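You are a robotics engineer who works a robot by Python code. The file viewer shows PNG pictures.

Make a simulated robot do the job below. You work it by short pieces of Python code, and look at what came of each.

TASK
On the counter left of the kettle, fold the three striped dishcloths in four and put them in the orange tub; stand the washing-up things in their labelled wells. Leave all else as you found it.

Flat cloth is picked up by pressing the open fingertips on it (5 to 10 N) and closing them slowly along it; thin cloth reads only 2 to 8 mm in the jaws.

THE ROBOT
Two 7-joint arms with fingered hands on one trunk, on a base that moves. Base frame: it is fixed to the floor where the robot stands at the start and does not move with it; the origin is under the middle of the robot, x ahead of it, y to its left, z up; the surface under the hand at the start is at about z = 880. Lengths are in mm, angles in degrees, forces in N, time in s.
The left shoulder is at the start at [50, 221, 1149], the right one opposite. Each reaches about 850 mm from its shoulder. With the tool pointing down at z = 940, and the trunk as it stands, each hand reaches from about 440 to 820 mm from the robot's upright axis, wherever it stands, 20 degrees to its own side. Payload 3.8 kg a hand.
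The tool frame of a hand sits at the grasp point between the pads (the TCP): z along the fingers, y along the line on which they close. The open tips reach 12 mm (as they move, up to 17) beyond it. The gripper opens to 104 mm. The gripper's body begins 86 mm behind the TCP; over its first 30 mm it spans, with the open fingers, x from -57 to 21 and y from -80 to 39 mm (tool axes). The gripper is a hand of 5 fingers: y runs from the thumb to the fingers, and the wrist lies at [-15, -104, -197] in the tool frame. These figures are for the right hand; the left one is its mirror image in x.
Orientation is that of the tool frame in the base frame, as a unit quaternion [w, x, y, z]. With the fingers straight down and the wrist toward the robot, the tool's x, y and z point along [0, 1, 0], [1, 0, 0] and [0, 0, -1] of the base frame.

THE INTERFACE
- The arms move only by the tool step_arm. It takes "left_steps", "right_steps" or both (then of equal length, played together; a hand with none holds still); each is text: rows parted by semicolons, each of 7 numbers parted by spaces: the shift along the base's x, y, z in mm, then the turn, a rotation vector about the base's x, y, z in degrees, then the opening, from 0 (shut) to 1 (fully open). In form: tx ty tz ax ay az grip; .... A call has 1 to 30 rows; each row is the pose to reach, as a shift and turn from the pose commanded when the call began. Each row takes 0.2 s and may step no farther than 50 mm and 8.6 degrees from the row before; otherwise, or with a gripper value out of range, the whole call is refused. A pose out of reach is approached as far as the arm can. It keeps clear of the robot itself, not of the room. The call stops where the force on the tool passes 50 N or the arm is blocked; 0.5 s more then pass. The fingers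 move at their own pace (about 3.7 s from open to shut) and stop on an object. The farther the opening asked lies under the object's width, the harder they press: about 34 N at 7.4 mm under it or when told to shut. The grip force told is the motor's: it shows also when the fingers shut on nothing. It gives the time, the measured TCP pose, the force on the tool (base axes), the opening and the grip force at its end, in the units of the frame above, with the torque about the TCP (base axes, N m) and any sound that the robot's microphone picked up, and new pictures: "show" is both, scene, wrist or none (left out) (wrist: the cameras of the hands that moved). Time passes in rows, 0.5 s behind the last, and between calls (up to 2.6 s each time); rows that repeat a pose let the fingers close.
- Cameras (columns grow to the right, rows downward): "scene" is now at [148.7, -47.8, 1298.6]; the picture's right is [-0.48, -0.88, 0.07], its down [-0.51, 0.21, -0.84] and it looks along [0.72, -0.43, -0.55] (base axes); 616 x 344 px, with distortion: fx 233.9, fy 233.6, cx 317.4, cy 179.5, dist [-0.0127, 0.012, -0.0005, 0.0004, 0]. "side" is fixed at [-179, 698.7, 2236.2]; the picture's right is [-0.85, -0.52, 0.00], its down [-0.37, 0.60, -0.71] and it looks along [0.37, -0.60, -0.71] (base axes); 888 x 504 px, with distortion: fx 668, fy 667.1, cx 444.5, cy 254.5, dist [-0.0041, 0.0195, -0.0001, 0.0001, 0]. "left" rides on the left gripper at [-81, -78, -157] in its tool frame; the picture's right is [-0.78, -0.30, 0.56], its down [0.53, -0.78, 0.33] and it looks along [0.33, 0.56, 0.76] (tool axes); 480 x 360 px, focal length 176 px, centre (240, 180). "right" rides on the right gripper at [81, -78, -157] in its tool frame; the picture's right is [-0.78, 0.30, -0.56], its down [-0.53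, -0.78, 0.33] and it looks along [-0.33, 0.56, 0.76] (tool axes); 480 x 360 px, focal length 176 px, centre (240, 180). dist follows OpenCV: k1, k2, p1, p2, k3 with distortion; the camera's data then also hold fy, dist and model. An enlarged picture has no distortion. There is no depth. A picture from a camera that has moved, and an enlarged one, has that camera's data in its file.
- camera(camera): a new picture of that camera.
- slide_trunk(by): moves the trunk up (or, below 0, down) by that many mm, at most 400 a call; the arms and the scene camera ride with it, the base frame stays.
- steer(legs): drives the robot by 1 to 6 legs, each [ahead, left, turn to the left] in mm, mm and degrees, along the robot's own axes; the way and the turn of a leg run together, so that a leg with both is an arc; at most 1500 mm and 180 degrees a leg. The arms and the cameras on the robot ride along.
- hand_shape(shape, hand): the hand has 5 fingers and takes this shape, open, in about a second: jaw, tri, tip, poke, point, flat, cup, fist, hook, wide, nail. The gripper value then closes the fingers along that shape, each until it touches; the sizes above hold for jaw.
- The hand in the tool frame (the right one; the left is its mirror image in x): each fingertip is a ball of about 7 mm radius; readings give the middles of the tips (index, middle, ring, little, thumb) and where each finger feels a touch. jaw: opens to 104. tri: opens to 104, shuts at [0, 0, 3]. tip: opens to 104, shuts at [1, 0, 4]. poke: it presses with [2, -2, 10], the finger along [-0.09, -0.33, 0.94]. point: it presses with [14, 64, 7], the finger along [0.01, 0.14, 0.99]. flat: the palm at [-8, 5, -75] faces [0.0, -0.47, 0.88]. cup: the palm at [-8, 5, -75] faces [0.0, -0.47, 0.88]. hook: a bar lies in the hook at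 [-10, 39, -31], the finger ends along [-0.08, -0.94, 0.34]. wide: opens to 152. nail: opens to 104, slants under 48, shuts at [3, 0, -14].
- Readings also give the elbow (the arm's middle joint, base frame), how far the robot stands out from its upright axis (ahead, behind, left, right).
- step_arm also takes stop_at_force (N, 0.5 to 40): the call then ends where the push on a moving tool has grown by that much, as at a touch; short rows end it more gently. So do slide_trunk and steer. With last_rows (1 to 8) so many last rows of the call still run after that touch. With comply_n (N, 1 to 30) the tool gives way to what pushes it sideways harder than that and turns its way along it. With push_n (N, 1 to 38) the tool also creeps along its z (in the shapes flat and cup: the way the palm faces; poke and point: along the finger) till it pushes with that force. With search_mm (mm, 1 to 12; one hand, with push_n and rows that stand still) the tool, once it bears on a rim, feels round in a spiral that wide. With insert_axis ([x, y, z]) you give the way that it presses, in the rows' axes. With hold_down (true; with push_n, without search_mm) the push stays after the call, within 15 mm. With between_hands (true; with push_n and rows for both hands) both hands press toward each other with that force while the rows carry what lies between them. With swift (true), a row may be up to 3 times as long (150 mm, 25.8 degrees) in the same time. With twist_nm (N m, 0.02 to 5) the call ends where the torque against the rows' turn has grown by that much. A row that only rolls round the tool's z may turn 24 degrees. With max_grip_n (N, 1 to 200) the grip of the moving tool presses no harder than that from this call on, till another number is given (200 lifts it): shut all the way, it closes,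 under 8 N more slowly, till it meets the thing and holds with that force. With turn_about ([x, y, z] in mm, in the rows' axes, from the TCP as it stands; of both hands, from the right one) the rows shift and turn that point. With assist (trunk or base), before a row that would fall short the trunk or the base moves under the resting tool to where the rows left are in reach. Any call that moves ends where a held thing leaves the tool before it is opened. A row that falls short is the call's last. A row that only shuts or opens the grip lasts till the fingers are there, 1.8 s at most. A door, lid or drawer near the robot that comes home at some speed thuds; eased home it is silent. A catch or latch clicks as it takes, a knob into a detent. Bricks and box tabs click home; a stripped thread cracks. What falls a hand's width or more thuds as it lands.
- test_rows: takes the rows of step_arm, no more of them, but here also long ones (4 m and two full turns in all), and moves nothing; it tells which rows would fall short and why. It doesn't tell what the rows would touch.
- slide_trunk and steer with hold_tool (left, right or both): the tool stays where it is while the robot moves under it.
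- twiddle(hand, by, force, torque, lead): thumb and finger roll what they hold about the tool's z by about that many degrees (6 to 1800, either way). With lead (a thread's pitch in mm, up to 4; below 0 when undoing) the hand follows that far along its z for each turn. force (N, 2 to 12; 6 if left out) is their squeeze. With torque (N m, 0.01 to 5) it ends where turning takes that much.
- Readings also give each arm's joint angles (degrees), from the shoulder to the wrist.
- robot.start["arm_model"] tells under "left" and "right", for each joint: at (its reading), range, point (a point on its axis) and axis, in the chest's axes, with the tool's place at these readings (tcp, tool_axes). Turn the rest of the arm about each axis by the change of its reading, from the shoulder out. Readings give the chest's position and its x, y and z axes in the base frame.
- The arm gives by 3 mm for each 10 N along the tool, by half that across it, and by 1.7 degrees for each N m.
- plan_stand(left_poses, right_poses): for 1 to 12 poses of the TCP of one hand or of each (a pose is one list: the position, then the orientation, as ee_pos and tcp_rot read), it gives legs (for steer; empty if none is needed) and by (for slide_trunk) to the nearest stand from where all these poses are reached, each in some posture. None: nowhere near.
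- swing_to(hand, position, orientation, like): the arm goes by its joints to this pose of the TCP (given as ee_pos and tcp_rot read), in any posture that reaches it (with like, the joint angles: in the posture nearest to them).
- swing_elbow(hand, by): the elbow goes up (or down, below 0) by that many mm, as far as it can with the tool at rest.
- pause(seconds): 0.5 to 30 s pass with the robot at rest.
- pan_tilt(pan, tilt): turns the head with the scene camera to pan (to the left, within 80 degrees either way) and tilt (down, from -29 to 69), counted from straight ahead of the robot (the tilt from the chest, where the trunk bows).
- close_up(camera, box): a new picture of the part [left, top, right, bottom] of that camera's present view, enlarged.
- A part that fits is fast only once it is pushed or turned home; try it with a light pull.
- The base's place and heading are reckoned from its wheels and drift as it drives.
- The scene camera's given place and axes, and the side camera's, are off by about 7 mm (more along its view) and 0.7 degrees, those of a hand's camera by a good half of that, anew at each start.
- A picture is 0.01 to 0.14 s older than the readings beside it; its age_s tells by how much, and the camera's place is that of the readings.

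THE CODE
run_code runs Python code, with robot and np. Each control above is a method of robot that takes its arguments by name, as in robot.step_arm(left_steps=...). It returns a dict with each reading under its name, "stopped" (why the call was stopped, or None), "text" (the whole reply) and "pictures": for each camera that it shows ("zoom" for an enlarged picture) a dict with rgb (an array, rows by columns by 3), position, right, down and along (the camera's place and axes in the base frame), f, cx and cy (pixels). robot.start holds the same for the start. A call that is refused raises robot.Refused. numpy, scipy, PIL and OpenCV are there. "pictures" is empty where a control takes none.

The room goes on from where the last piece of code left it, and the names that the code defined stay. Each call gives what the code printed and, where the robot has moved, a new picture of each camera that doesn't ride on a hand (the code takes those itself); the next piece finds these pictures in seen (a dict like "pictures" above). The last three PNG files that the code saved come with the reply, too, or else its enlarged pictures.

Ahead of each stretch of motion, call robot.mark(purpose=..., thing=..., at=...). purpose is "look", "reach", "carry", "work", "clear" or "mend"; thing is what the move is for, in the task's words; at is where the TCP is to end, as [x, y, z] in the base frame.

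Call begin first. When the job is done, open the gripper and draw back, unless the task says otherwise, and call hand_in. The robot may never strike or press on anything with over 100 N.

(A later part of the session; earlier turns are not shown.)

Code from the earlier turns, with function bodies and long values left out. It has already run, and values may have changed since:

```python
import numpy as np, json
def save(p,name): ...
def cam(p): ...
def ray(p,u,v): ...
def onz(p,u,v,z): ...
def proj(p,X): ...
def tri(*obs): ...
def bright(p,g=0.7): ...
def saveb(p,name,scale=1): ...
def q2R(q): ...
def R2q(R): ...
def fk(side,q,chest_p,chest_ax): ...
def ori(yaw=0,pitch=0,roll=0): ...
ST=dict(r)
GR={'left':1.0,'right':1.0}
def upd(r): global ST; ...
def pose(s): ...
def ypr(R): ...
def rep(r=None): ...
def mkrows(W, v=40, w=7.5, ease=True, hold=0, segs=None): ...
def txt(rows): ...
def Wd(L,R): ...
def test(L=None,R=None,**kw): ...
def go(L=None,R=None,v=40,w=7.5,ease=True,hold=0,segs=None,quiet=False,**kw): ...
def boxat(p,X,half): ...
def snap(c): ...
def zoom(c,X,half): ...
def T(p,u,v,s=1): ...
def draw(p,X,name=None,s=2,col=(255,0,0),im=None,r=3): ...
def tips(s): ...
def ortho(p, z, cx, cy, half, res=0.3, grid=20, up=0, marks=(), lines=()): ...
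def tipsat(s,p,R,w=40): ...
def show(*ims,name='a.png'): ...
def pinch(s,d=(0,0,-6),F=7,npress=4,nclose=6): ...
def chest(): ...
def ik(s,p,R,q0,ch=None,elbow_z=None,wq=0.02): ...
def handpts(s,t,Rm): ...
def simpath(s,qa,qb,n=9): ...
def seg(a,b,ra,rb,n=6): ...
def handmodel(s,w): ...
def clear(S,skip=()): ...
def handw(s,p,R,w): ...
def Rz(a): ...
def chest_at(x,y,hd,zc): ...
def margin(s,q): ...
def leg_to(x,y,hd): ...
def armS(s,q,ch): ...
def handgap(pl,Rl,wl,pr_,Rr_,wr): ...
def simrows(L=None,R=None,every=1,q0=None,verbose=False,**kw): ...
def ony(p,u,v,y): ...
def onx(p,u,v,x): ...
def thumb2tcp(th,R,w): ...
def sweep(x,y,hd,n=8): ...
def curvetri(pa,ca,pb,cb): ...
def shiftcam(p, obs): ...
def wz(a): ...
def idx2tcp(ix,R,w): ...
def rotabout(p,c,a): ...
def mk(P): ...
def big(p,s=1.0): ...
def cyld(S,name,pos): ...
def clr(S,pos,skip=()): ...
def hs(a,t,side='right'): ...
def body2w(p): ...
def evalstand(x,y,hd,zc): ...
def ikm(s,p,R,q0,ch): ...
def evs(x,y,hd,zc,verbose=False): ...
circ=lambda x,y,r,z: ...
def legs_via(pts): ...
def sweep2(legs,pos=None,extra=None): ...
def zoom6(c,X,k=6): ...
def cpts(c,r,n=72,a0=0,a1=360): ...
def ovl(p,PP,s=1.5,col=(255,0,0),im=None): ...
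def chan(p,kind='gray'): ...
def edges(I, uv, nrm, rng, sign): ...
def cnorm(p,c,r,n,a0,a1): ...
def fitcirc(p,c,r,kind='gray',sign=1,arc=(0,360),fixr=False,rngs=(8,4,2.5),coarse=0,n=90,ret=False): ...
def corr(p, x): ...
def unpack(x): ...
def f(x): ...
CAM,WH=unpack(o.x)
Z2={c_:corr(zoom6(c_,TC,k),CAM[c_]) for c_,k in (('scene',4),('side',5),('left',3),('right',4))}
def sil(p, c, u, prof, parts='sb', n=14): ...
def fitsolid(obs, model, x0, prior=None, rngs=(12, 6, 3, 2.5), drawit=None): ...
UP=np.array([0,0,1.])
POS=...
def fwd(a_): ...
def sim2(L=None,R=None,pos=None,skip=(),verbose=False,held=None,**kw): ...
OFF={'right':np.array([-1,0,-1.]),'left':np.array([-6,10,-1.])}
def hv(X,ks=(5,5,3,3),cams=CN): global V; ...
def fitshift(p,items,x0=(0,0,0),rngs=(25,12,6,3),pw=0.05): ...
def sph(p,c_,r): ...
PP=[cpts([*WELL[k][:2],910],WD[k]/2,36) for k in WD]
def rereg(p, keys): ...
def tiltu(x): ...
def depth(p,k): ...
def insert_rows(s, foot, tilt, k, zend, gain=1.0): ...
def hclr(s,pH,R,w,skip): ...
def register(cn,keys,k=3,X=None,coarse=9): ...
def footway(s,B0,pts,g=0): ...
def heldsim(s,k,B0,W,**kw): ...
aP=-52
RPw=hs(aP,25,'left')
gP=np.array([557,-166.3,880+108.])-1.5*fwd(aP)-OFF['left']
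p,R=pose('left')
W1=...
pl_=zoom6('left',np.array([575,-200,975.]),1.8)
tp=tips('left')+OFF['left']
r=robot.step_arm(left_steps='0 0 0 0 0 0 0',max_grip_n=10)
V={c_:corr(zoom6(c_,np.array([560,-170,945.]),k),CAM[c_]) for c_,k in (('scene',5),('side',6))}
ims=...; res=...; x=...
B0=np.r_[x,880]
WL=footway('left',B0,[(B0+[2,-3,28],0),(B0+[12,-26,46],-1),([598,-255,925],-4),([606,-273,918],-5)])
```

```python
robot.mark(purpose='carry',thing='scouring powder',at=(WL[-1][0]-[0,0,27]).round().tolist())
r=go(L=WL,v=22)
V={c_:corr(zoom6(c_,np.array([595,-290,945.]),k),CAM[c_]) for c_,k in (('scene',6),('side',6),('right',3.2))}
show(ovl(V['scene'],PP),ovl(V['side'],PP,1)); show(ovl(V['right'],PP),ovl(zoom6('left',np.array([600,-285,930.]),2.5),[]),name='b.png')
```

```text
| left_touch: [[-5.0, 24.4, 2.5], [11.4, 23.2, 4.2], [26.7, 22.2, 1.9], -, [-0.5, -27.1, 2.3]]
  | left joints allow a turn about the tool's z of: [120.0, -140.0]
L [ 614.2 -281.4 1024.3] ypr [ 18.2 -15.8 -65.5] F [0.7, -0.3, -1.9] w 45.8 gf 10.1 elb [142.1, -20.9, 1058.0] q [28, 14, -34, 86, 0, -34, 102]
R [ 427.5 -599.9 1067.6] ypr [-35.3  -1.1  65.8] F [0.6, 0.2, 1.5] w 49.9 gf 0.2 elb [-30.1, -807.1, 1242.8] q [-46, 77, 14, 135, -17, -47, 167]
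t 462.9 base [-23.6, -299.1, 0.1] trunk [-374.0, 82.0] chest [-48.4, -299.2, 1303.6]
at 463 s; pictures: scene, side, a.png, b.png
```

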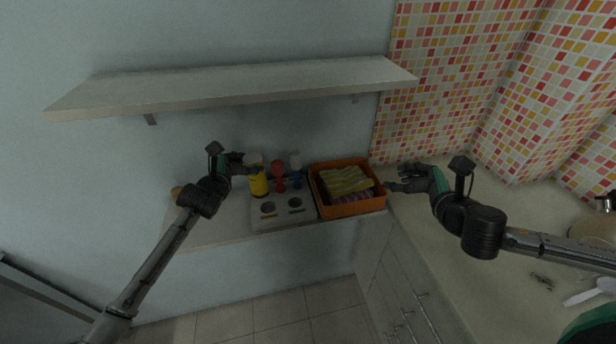

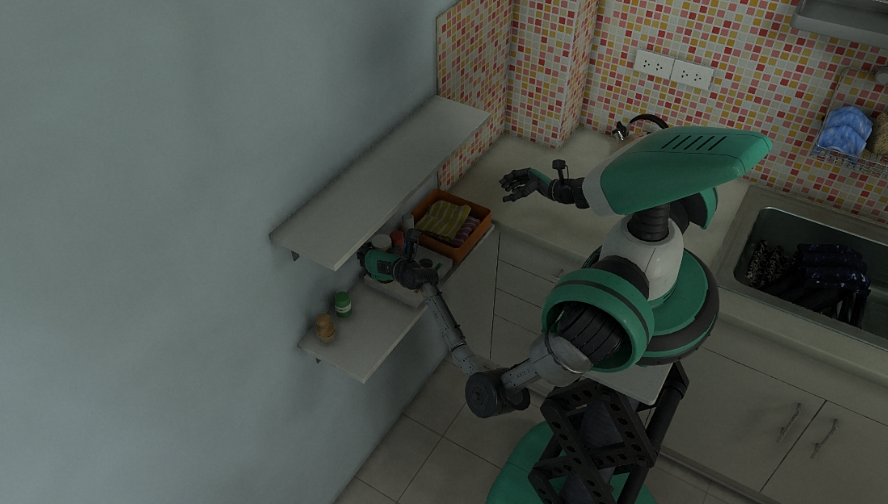

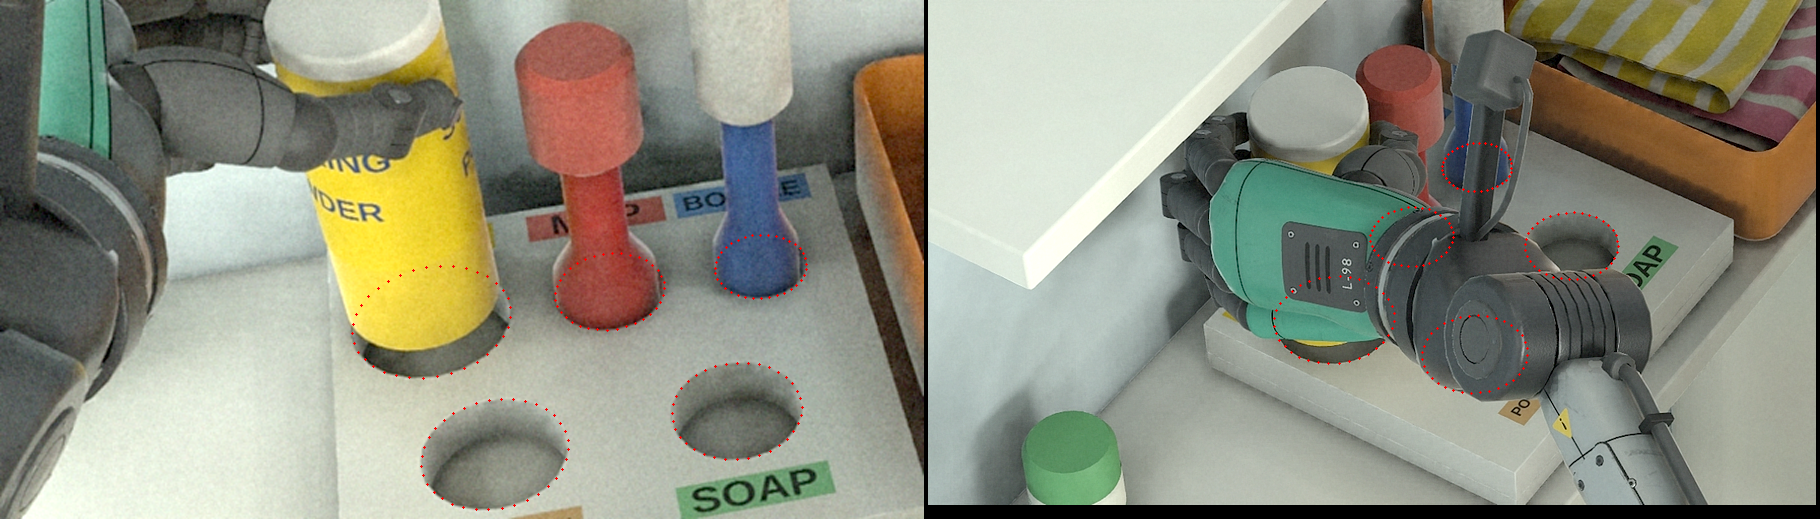

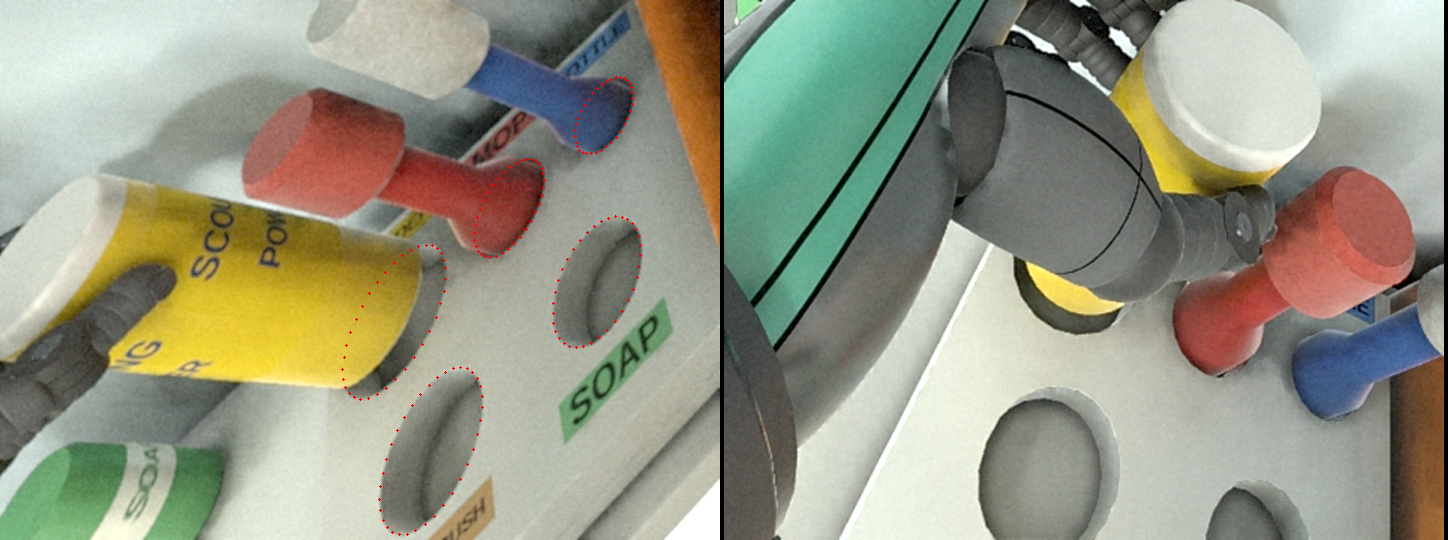

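```python
V['scene']=rereg(V['scene'],['pot','soap']); V['right']=rereg(V['right'],['pot'])
ob=[(V[k],'yellow',-1,0,'sb') for k in('scene','right')]+[(V[k],'yellow',1,1,'f') for k in('scene','right','side')]
x,res,ims=fitsolid(ob,lambda x:(x[:3],tiltu(x[3:5]),[(0,x[5],85,x[5]),(0,x[5],116.7,x[5])]),[606,-272,921,0,0,25.9],rngs=(12,8,4,3)); print(x.round(1),res); XB=x
show(ims[0],ims[1]); show(ims[2],name='b.png')
print(insert_rows('left',XB[:3],XB[3:5],'powder',891).round(1))
```

```text
rereg [[-0.0, -0.3], [-0.1, -0.3]]
rereg [[0.2, 0.1]]
[ 607.7 -272.   920.3    0.1    1.    26. ] 0.2807950294961311
[[ -1.5  -2.2  -2.1   0.8  -0.1   0.    0. ]
 [ -1.9  -2.8  -5.8   1.   -0.1   0.    0. ]
 [ -1.9  -2.8 -10.8   1.   -0.1   0.    0. ]
 [ -1.9  -2.8 -15.8   1.   -0.1   0.    0. ]
 [ -1.9  -2.8 -20.8   1.   -0.1   0.    0. ]
 [ -1.9  -2.8 -23.8   1.   -0.1   0.    0. ]
 [ -1.9  -2.8 -26.8   1.   -0.1   0.    0. ]
 [ -1.9  -2.8 -29.3   1.   -0.1   0.    0. ]]
at 463 s; pictures: a.png, b.png
```

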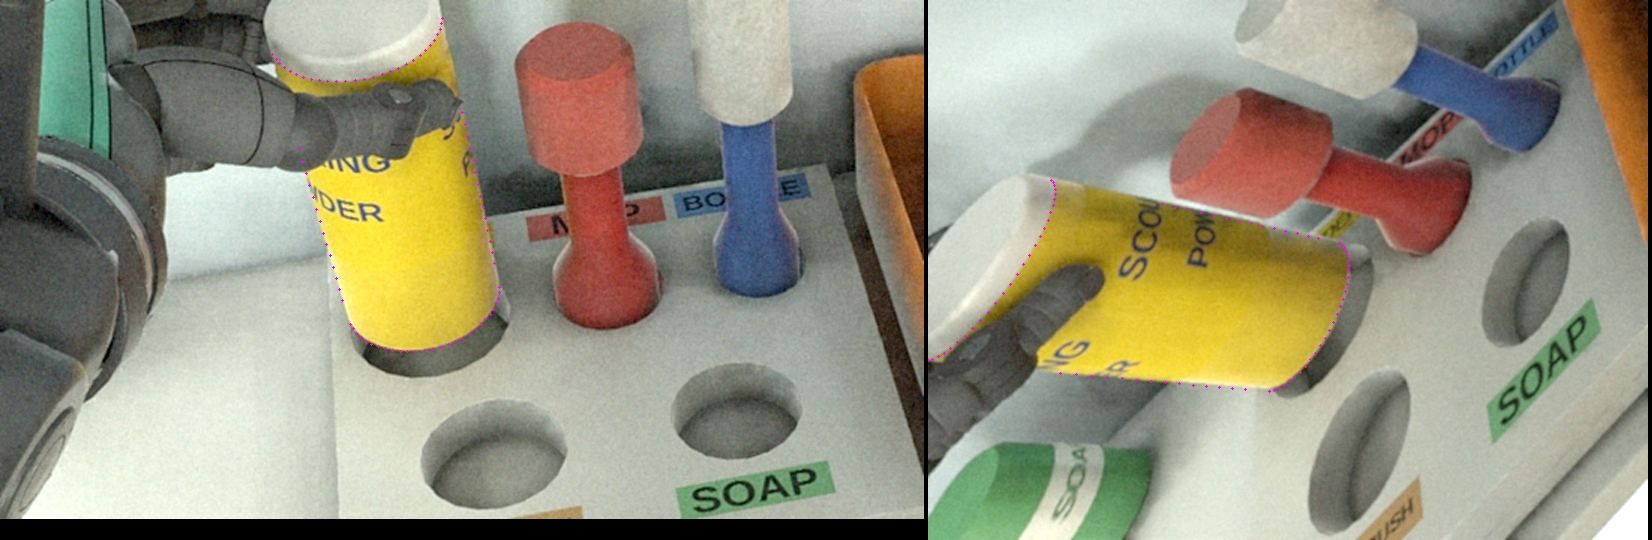

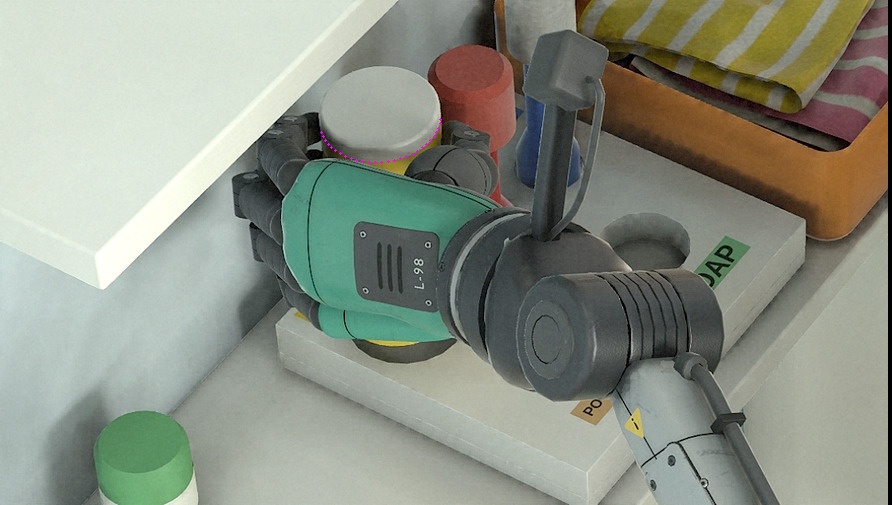

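```python
z0=pose('left')[0][2]
rows=insert_rows('left',XB[:3],XB[3:5],'powder',890.5,gain=0)
r=robot.step_arm(left_steps=txt(rows),stop_at_force=3.5); rep(r); print('down',z0-pose('left')[0][2])
V={c_:corr(zoom6(c_,np.array([595,-290,945.]),k),CAM[c_]) for c_,k in (('scene',6),('right',3.2))}
show(ovl(V['scene'],[]),ovl(V['right'],[]))
```

```text
STOPPED: stopped in row 8 (left hand): the force on the tool changed by as much as was asked; the commanded pose now lies on the row's line, as far along as the tool got
  | left_touch: [[-6.3, 23.8, 3.2], [10.9, 23.6, 3.8], [25.3, 23.0, 1.8], -, [-0.4, -27.6, 3.5]]
  | left joints allow a turn about the tool's z of: [110.0, -140.0]
  | stopped in row 8 (left hand): the force on the tool changed by as much as was asked; the commanded pose now lies on the row's line, as far along as the tool got
L [ 612.5 -282.9  998.9] ypr [ 18.4 -15.7 -65.4] F [0.8, -0.6, -0.8] w 45.8 gf 9.9 elb [134.8, -28.0, 1051.8] q [26, 13, -33, 83, -2, -31, 102]
R [ 427.4 -600.  1067.6] ypr [-35.3  -1.1  65.8] F [0.6, 0.6, 1.3] w 49.9 gf 0.0 elb [-30.1, -807.1, 1242.8] q [-46, 77, 14, 135, -17, -47, 167]
t 465.2 base [-23.5, -299.1, 0.1] trunk [-374.0, 82.0] chest [-48.5, -299.3, 1303.6]
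down 25.399999999999977
at 465 s; pictures: scene, side, a.png
```

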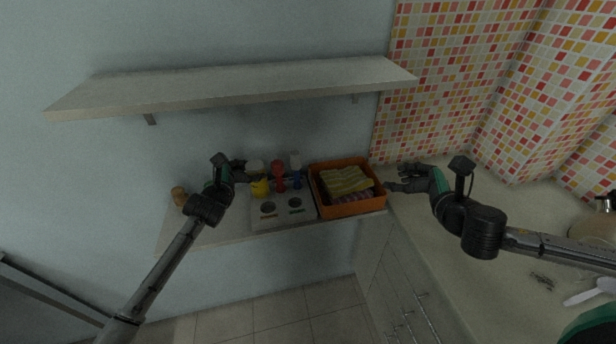

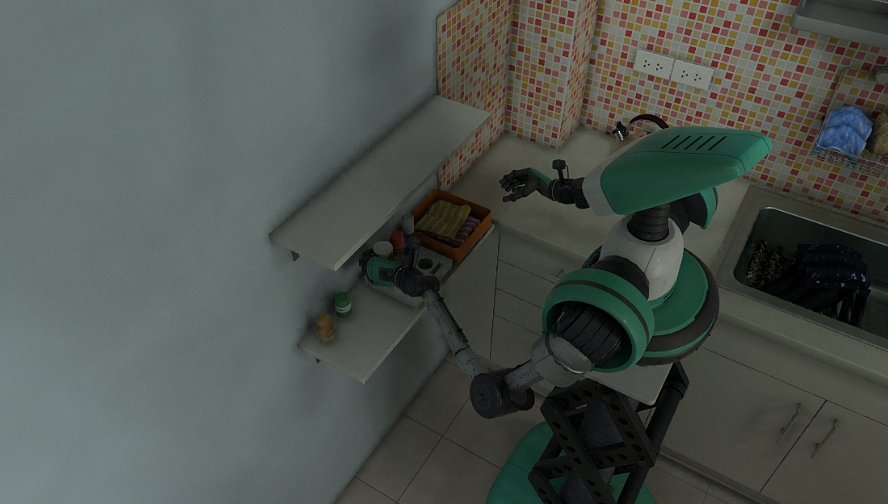

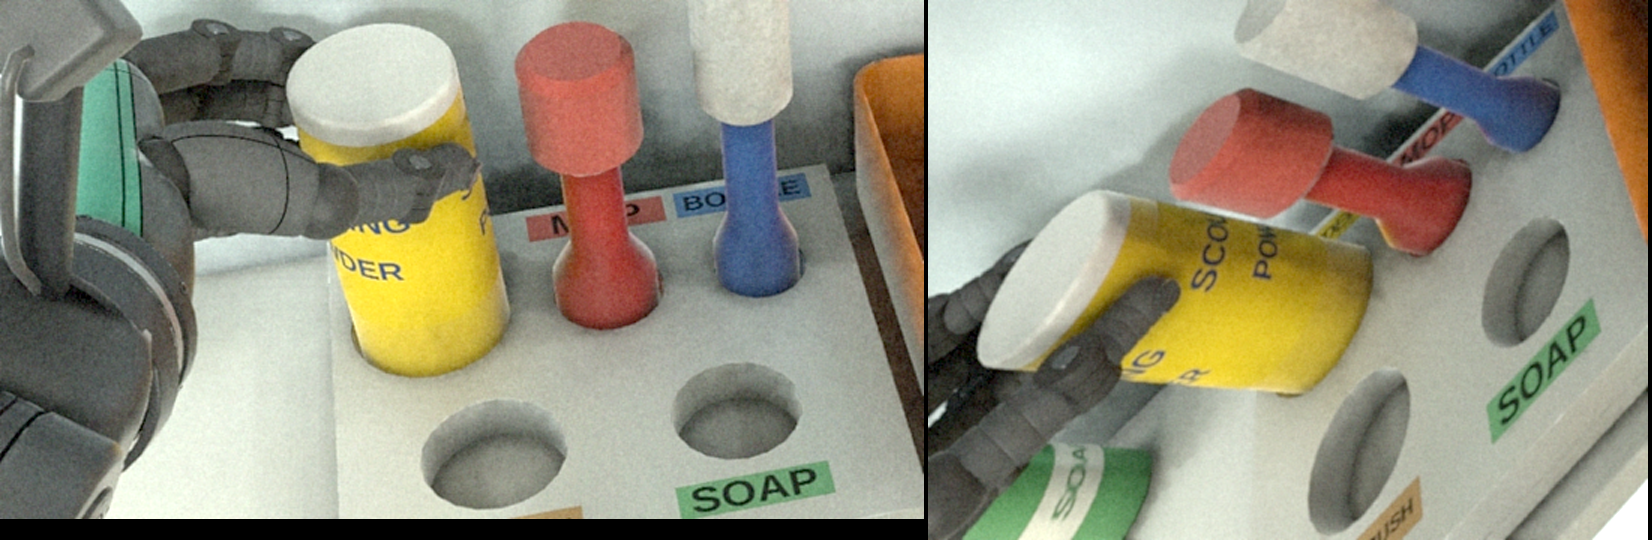

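```python
POS['powder']=[606,-273,891]
def poss(**kw): d_=dict(POS); d_.update(kw); return d_
def ev(k,foot,gz,a_,t_,w,pos,fo=0.5):
    R=hs(a_,t_,'left'); g=np.array(foot,float)+[0,0,gz]-fo*fwd(a_)
    q,e=ikm('left',g-OFF['left'],R,np.array([30,5,-30,70,-20,-70,120.]),chest())
    c1=clr(handw('left',g,R,w+14),pos,(k,)); c2=clr(armS('left',q,chest()),pos,(k,))[0]
    print(k,a_,t_,[(n,v[0]) for n,v in c1],(c2[0],c2[1][0]),'e',round(e),'mrg',round(margin('left',q)),q.round().astype(int).tolist())
for t_ in(45,52):
    for a_ in(-5,-15,-25,-35): ev('pot',[540.1,-288.9,891],72,a_,t_,35,POS)
for a_ in(-15,-30): ev('pot',POS['pot'],72,a_,52,35,POS)
print('soap after pot')
for t_ in(46,52):
    for a_ in(-10,-20,-30,-40): ev('soap',[540.2,-368.8,891],55,a_,t_,40,poss(pot=[540.1,-288.9,891]))
for a_ in(-10,-20,-30): ev('soap',POS['soap'],55,a_,50,40,poss(pot=[540.1,-288.9,891]))
print('soap first')
for a_ in(-10,-20,-30,-40): ev('soap',[540.2,-368.8,891],55,a_,50,40,POS)
for a_ in(-5,-10,-20,-30): ev('soap',POS['soap'],55,a_,50,40,POS)
for a_ in(-5,-15,-25): ev('pot',[540.1,-288.9,891],72,a_,52,35,poss(soap=[540.2,-368.8,891]))
V={c_:corr(zoom6(c_,np.array([630,-60,925.]),k),CAM[c_]) for c_,k in (('side',8),)}
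rings=[cpts([628.4,-42.3,880+z],r_,40) for z,r_ in((69,17.5),(78,9),(44,19))]
show(ovl(V['side'],rings,1),ovl(Z2['left'],rings,1.5))
```

```text
pot -5 45 [('holder', 24), ('powder', 26), ('mop', 45)] ('tubF', 140) e 0 mrg 15 [38, -8, -53, 67, -32, -96, 146]
pot -15 45 [('powder', 20), ('holder', 24), ('mop', 50)] ('ushelf', 154) e 0 mrg 23 [38, 1, -58, 77, -24, -92, 142]
pot -25 45 [('powder', 15), ('holder', 24), ('lshelf', 54)] ('ushelf', 160) e 0 mrg 29 [35, 6, -57, 84, -22, -84, 135]
pot -35 45 [('powder', 10), ('holder', 24), ('lshelf', 54)] ('ushelf', 162) e 0 mrg 30 [27, 7, -47, 89, -24, -73, 121]
pot -5 52 [('powder', 26), ('holder', 28), ('mop', 46)] ('ushelf', 122) e 0 mrg 14 [44, -7, -57, 65, -19, -101, 145]
pot -15 52 [('powder', 20), ('holder', 28), ('mop', 51)] ('ushelf', 131) e 0 mrg 19 [43, 1, -61, 74, -15, -96, 140]
pot -25 52 [('powder', 15), ('holder', 28), ('mop', 56)] ('ushelf', 137) e 0 mrg 26 [38, 5, -57, 81, -17, -89, 130]
pot -35 52 [('powder', 10), ('holder', 28), ('mop', 56)] ('ushelf', 139) e 0 mrg 30 [33, 7, -50, 87, -18, -80, 118]
pot -15 52 [('soap', 31), ('wall', 32), ('lshelf', 47)] ('brk1', 94) e 0 mrg 37 [33, 14, -26, 74, -18, -70, 113]
pot -30 52 [('wall', 25), ('soap', 37), ('brk1', 45)] ('brk1', 87) e 0 mrg 40 [29, 17, -20, 78, -8, -59, 95]
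soap after pot
soap -10 46 [('pot', 6), ('holder', 8), ('tubL', 29)] ('tubF', 123) e 0 mrg 5 [46, -18, -62, 48, -24, -91, 153]
soap -20 46 [('pot', 2), ('holder', 8), ('mop', 30)] ('tubF', 130) e 0 mrg 14 [45, -9, -67, 61, -19, -88, 148]
soap -30 46 [('pot', -3), ('holder', 8), ('mop', 26)] ('tubL', 139) e 0 mrg 22 [46, -1, -72, 70, -12, -82, 144]
soap -40 46 [('pot', -8), ('holder', 8), ('mop', 23)] ('tubF', 150) e 0 mrg 28 [45, 5, -70, 76, -11, -74, 136]
soap -10 52 [('pot', 6), ('holder', 11), ('tubL', 29)] ('tubF', 127) e 0 mrg 4 [52, -19, -66, 44, -12, -93, 151]
soap -20 52 [('pot', 3), ('holder', 11), ('mop', 29)] ('tubF', 134) e 0 mrg 13 [51, -10, -72, 58, -7, -90, 146]
soap -30 52 [('pot', -3), ('holder', 11), ('mop', 25)] ('tubL', 141) e 0 mrg 21 [53, -2, -78, 67, -1, -85, 143]
soap -40 52 [('pot', -8), ('holder', 11), ('mop', 20)] ('tubF', 151) e 0 mrg 26 [49, 3, -72, 74, -5, -78, 132]
soap -10 50 [('wall', 23), ('lshelf', 30), ('holder', 65)] ('powder', 69) e 0 mrg 30 [43, 7, -43, 59, -20, -74, 132]
soap -20 50 [('wall', 17), ('lshelf', 30), ('holder', 68)] ('powder', 90) e 0 mrg 30 [37, 7, -32, 66, -22, -66, 118]
soap -30 50 [('wall', 12), ('lshelf', 30), ('holder', 71)] ('powder', 111) e 0 mrg 33 [34, 10, -30, 70, -16, -59, 108]
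soap first
soap -10 50 [('holder', 11), ('tubL', 29), ('mop', 34)] ('tubF', 126) e 0 mrg 4 [50, -19, -65, 45, -16, -92, 152]
soap -20 50 [('holder', 11), ('mop', 29), ('tubL', 32)] ('tubF', 133) e 0 mrg 14 [49, -9, -70, 59, -11, -89, 147]
soap -30 50 [('holder', 11), ('mop', 25), ('tubL', 36)] ('tubF', 141) e 0 mrg 22 [51, -1, -76, 68, -5, -84, 143]
soap -40 50 [('holder', 11), ('mop', 21), ('powder', 36)] ('tubF', 151) e 0 mrg 27 [47, 4, -71, 75, -7, -77, 134]
soap -5 50 [('pot', 13), ('wall', 25), ('lshelf', 30)] ('powder', 58) e 0 mrg 29 [48, 6, -50, 54, -15, -78, 140]
soap -10 50 [('pot', 11), ('wall', 23), ('lshelf', 30)] ('powder', 69) e 0 mrg 30 [43, 7, -43, 59, -20, -74, 132]
soap -20 50 [('pot', 5), ('wall', 17), ('lshelf', 30)] ('powder', 90) e 0 mrg 30 [37, 7, -32, 66, -22, -66, 118]
soap -30 50 [('pot', -2), ('wall', 12), ('lshelf', 30)] ('powder', 111) e 0 mrg 33 [34, 10, -30, 70, -16, -59, 108]
pot -5 52 [('soap', 19), ('powder', 26), ('holder', 28)] ('ushelf', 122) e 0 mrg 14 [44, -7, -57, 65, -19, -101, 145]
pot -15 52 [('powder', 20), ('soap', 21), ('holder', 28)] ('ushelf', 131) e 0 mrg 19 [43, 1, -61, 74, -15, -96, 140]
pot -25 52 [('powder', 15), ('soap', 24), ('holder', 28)] ('ushelf', 137) e 0 mrg 26 [38, 5, -57, 81, -17, -89, 130]
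at 465 s; pictures: a.png
```

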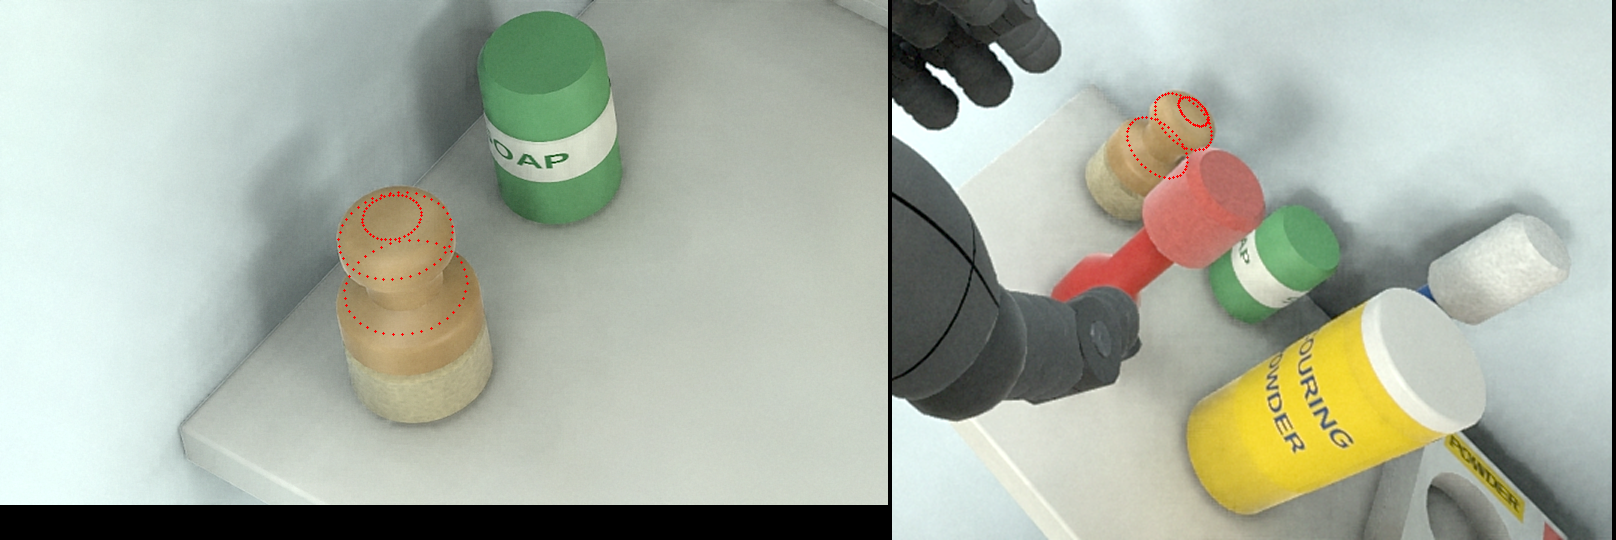

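```python
aS=-2; RS=hs(aS,50,'left'); gS=np.array([640.5,-129.2,880+55.])-0.5*fwd(aS)-OFF['left']
p,R=pose('left')
W1=[(p-35*fwd(-57)+[0,0,10],R,0.66),(p-85*fwd(-57)+[4,0,18],hs(-44,31,'left'),0.62),(gS+[-42,-8,62],hs(-10,47,'left'),0.56),(gS+[-14,0,24],RS,0.56),(gS,RS,0.56)]
GR['left']=0.66
sim2(L=W1,skip=(),v=28); test(L=W1,v=28); print((mkrows({'left':W1},v=28)['left'][:,:3]+p+OFF['left']).round().tolist())
```

```text
left 14 rows arm [('powder', (52, 13)), ('ushelf', (82, 10))] hand [('powder', (8, 0, 0)), ('soap', (8, 12, 0)), ('pot', (12, 13, 3)), ('wall', (27, 13, 0))] mrg 28 q [ 51.   5. -53.  51. -12. -80. 143.]
 hands gap (289, 11)
14 rows: every row is in reach
[[599.0, -263.0, 1004.0], [589.0, -247.0, 1010.0], [576.0, -226.0, 1015.0], [564.0, -207.0, 1018.0], [563.0, -191.0, 1019.0], [567.0, -178.0, 1017.0], [572.0, -165.0, 1014.0], [579.0, -154.0, 1010.0], [588.0, -145.0, 1004.0], [597.0, -138.0, 998.0], [609.0, -132.0, 984.0], [625.0, -129.0, 961.0], [635.0, -129.0, 945.0], [640.0, -129.0, 935.0]]
at 465 s; pictures: scene, side
```

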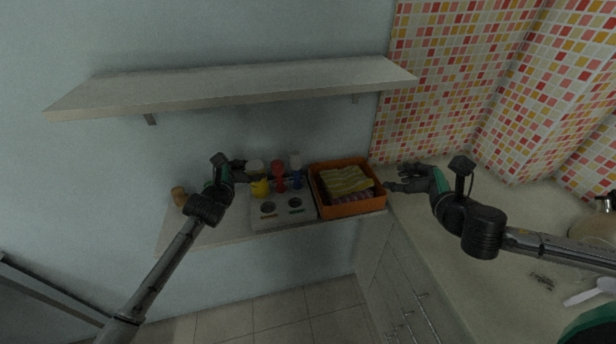

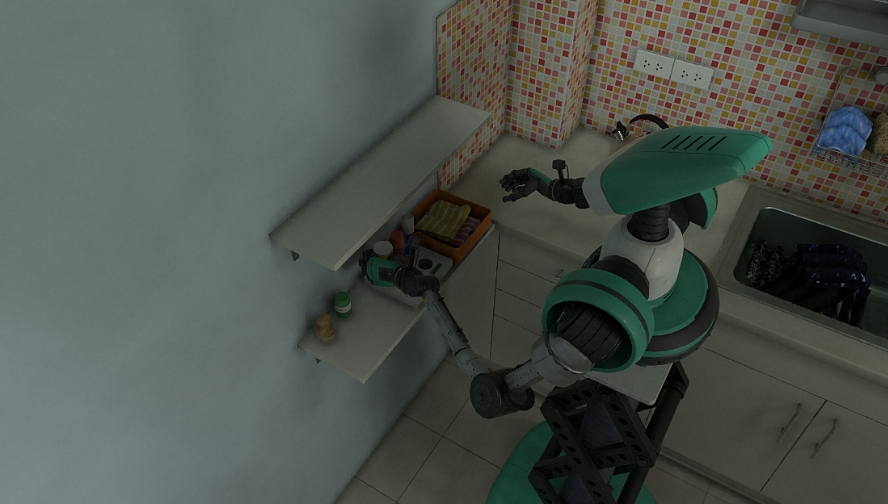

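```python
robot.mark(purpose='clear',thing='scouring powder',at=p.round().tolist())
r=robot.step_arm(left_steps='0 0 0 0 0 0 0.66'); rep(r)
assert ST['left_gripper_width']>63
robot.mark(purpose='reach',thing='soap',at=gS.round().tolist())
r=go(L=W1,v=28)
V={c_:corr(zoom6(c_,np.array([620,-130,950.]),k),CAM[c_]) for c_,k in (('scene',4),('side',6),('right',2.5))}
pl_=zoom6('left',np.array([630,-150,935.]),1.8)
tp=tips('left')+OFF['left']
show(draw(V['scene'],tp,s=1.5),draw(V['side'],tp,s=1)); show(draw(pl_,tips('left'),s=2),draw(V['right'],tp,s=2),name='b.png')
```

```text
| left_mean force: [0.81, -0.59, -0.29]
  | right_mean force: [0.65, 0.66, 1.26]
  | left joints allow a turn about the tool's z of: [110.0, -140.0]
L [ 612.5 -282.6  999.1] ypr [ 18.4 -15.7 -65.4] F [0.8, -0.4, -0.1] w 68.8 gf 0.0 elb [134.8, -28.0, 1051.8] q [26, 13, -33, 83, -2, -31, 102]
R [ 427.3 -600.  1067.6] ypr [-35.3  -1.1  65.8] F [0.6, 0.6, 1.1] w 49.9 gf 0.1 elb [-30.1, -807.1, 1242.8] q [-46, 77, 14, 135, -17, -47, 167]
t 466.3 base [-23.6, -299.1, 0.1] trunk [-374.0, 82.0] chest [-48.6, -299.2, 1303.6]
  | left joints allow a turn about the tool's z of: [230.0, -50.0]
L [ 646.5 -140.9  932.4] ypr [ 80.8 -20.7 -40. ] F [0.3, -0.6, 0.1] w 59.2 gf 0.0 elb [209.0, -95.0, 1107.1] q [44, 0, -37, 52, -27, -78, 136]
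R [ 427.3 -600.  1067.7] ypr [-35.3  -1.1  65.8] F [0.9, 0.7, 1.5] w 49.9 gf 0.1 elb [-30.1, -807.1, 1242.8] q [-46, 77, 14, 135, -17, -47, 167]
t 469.7 base [-23.6, -299.1, 0.1] trunk [-374.0, 82.0] chest [-48.6, -299.3, 1303.5]
at 470 s; pictures: scene, side, a.png, b.png
```

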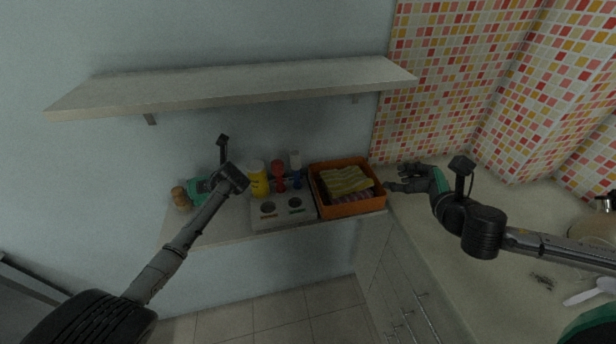

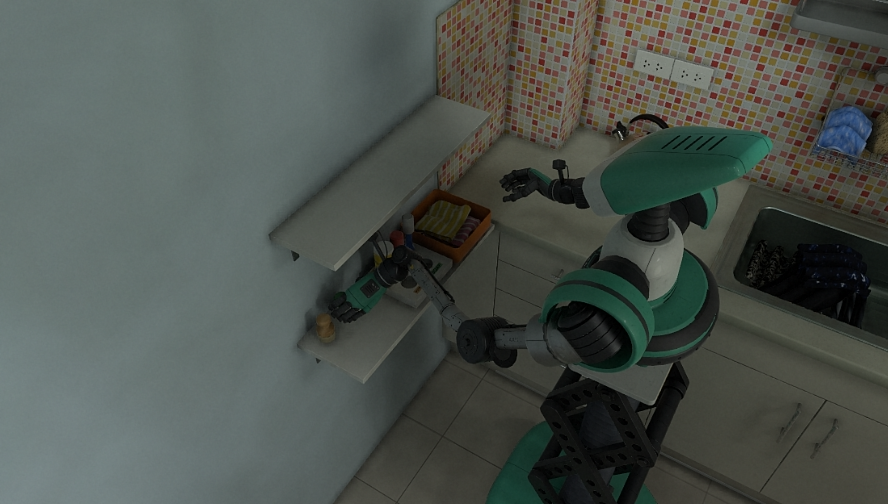

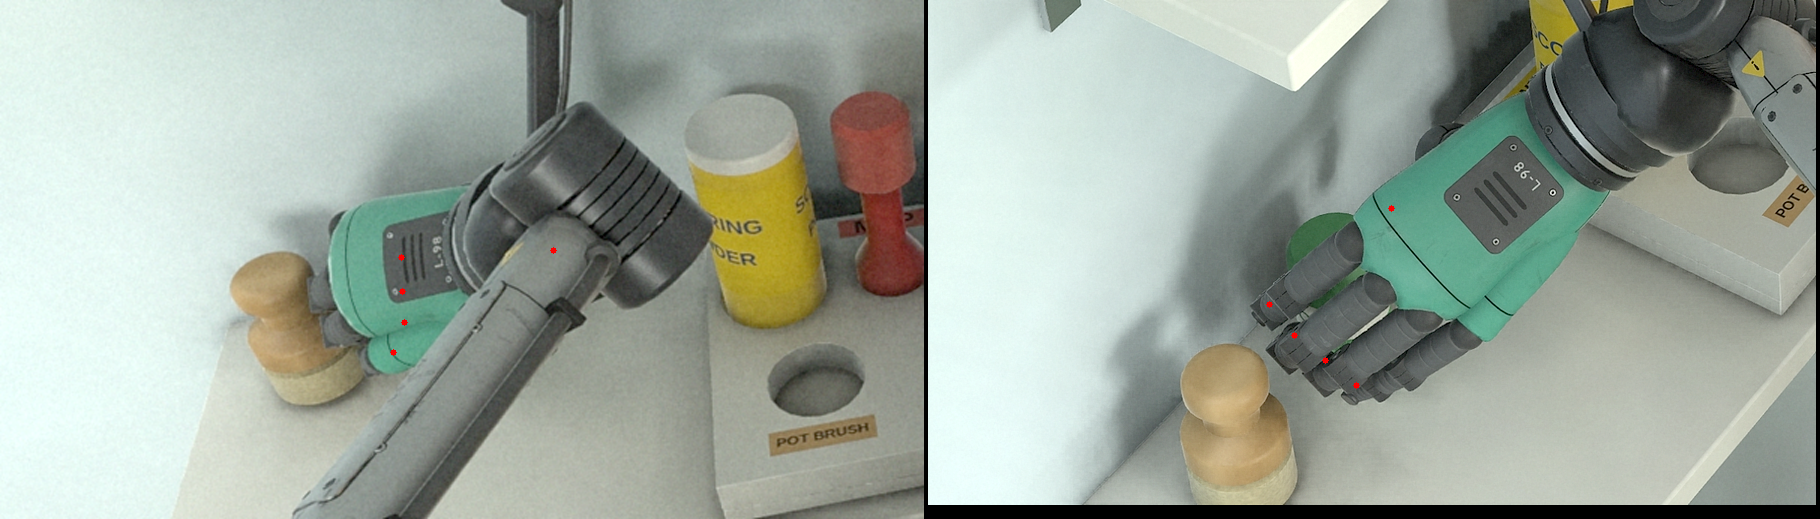

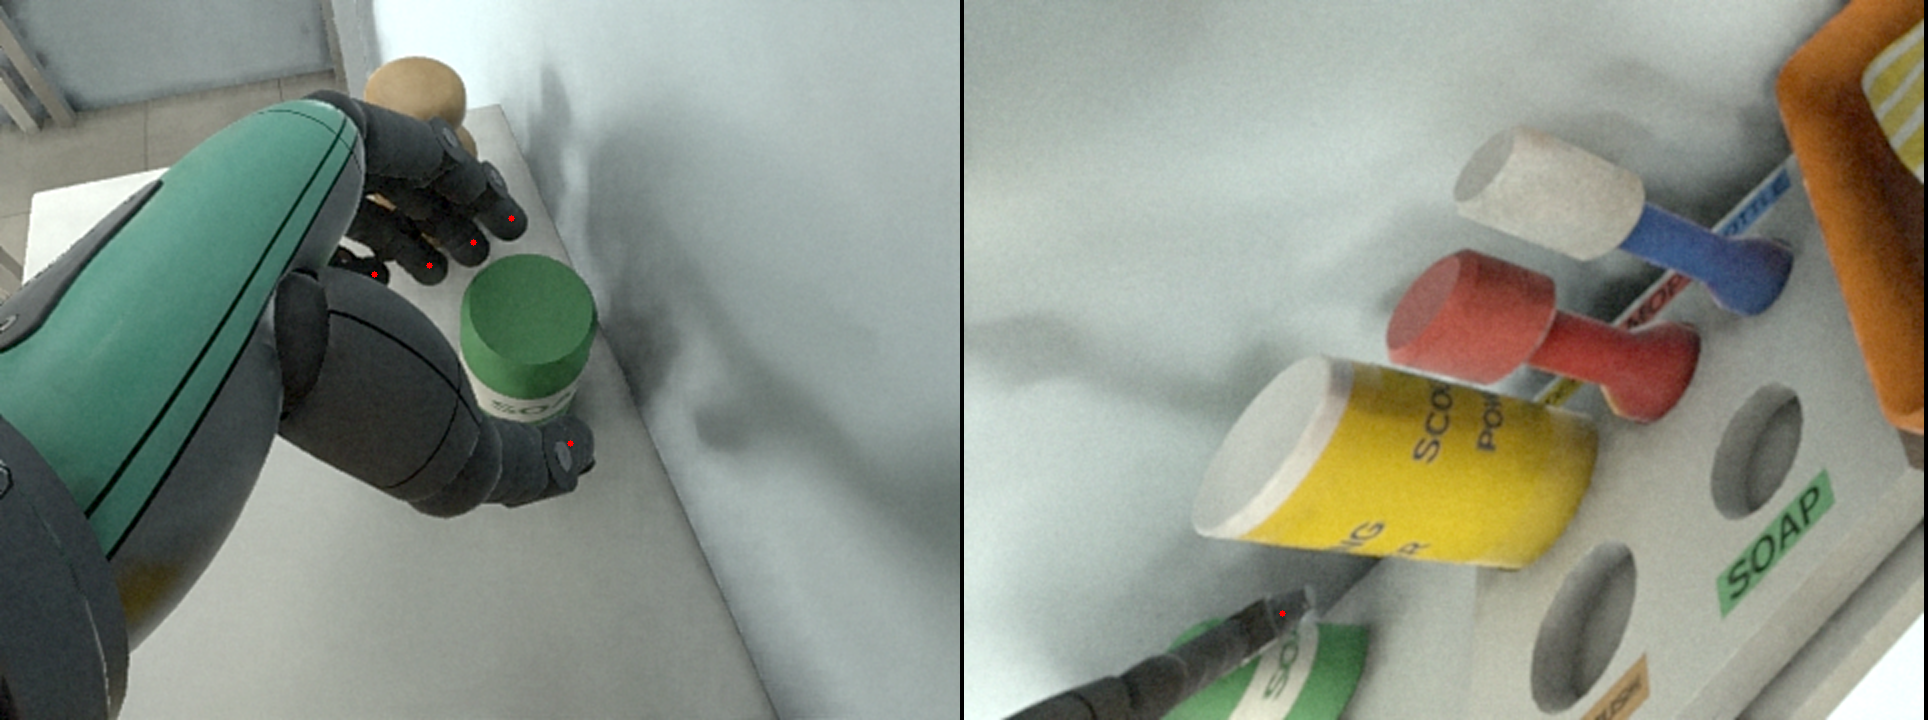

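```python
p,R=pose('left')
x,res,im=fitshift(pl_,[('green',-1,POS['soap'],(3,19.9,63.6,18.7),'t'),('green',-1,POS['soap'],(44,20.6,58,20.6),'s')],x0=OFF['left'],rngs=(14,8,4,3),pw=0.0); print(x.round(1),res)
for dz in (0,2,4):
    c_,r_,res=fitcirc(pl_,[647,-140,943.6-dz],18.5,kind='green',sign=0,coarse=6); print(dz,c_.round(1),round(r_,1),(np.array(POS['soap'][:2])-c_[:2]).round(1),'rel TCP',(c_-p).round(1))
show(im)
```

```text
[-8.2 10.9  5.3] 0.2633449926755152
0 [ 646.7 -143.9  943.6] 19.2 [-6.2 14.7] rel TCP [ 0.2 -3.  11.2]
2 [ 647.2 -143.   941.6] 19.4 [-6.7 13.8] rel TCP [ 0.7 -2.1  9.2]
4 [ 647.7 -142.1  939.6] 19.7 [-7.2 12.9] rel TCP [ 1.2 -1.2  7.2]
at 470 s; pictures: a.png
```

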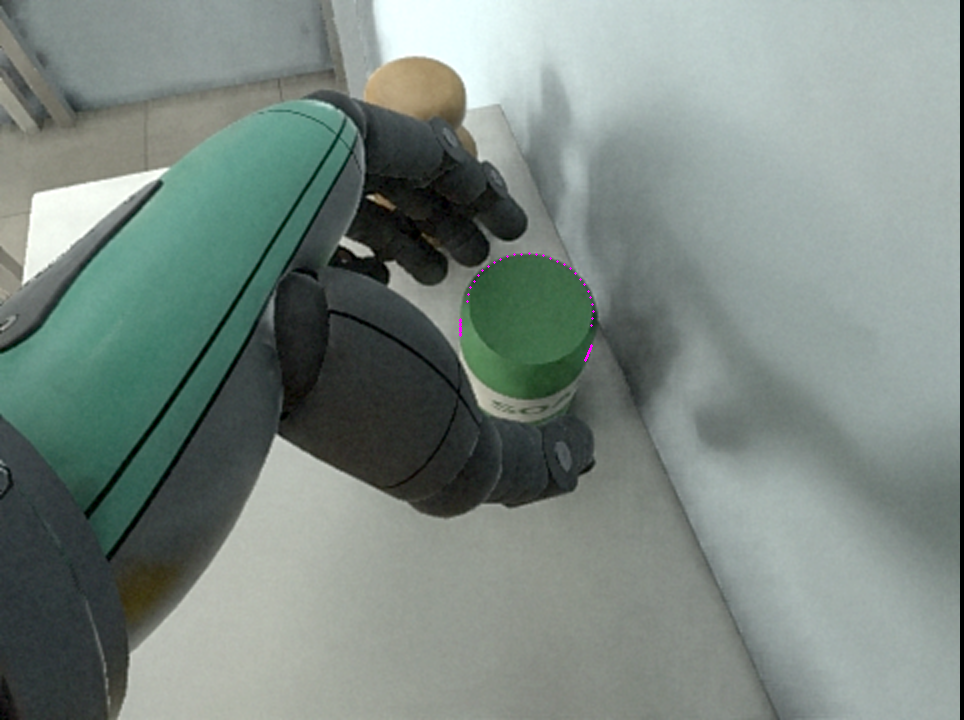

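```python
sh=np.array([0.7,-1,-1.])
r=robot.step_arm(left_steps=txt(np.array([[*sh,0,0,0,0]])),max_grip_n=10); GR['left']=0.0; rep(r); print(ST['left_fingertips'])
OFF['left']=np.array([-7.2,12,3.0])
B0=np.array([640.5,-129.2,880])
WL=footway('left',B0,[(B0+[-6,-2,22],0),([590,-150,930],-3),([538,-220,935],-12),([526,-300,932],-22),([537,-358,923],-27),([540.2,-368.8,918],-28)])
sim2(L=WL,skip=('soap',),held={'left':38},v=30); print(heldsim('left','soap',B0,WL,v=30)); test(L=WL+[(WL[-1][0]-[0,0,28],None,0)],v=30)
show(draw(zoom6('left',np.array([630,-150,935.]),2.5),tips('left'),s=2))
```

```text
| left joints allow a turn about the tool's z of: [230.0, -50.0]
L [ 647.7 -142.3  931.9] ypr [ 80.8 -20.7 -40. ] F [0.3, -0.7, 0.2] w 49.0 gf 0.0 elb [210.0, -97.0, 1108.1] q [45, 0, -37, 51, -27, -77, 136]
R [ 427.3 -600.1 1067.6] ypr [-35.3  -1.1  65.8] F [0.8, 0.7, 1.6] w 49.9 gf 0.0 elb [-30.1, -807.1, 1242.8] q [-46, 77, 14, 135, -17, -47, 167]
t 470.3 base [-23.6, -299.1, 0.1] trunk [-374.0, 82.0] chest [-48.5, -299.4, 1303.5]
[[-6.6, 29.9, 3.4], [11.0, 30.0, 3.6], [27.0, 31.5, -0.3], [41.9, 34.4, -11.8], [0.4, -32.2, 3.4]]
left 12 rows arm [('powder', (63, 0)), ('ushelf', (84, 2))] hand [('pot', (23, 0, 3)), ('mop', (24, 11, 0)), ('wall', (28, 0, 0)), ('powder', (30, 8, 0))] mrg 23 q [ 55.   0. -77.  72.  -1. -87. 144.]
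 hands gap (121, 11)
 held [('lshelf', (7, 0)), ('holder', (8, 11)), ('wall', (24, 0)), ('powder', (32, 7))]
[[638, -130, 894], [626, -134, 912], [598, -145, 928], [576, -162, 932], [555, -186, 934], [540, -214, 935], [533, -242, 935], [528, -273, 934], [526, -304, 932], [531, -334, 928], [537, -357, 923], [540, -369, 918]]
13 rows: every row is in reach
at 471 s; pictures: scene, side, a.png
```

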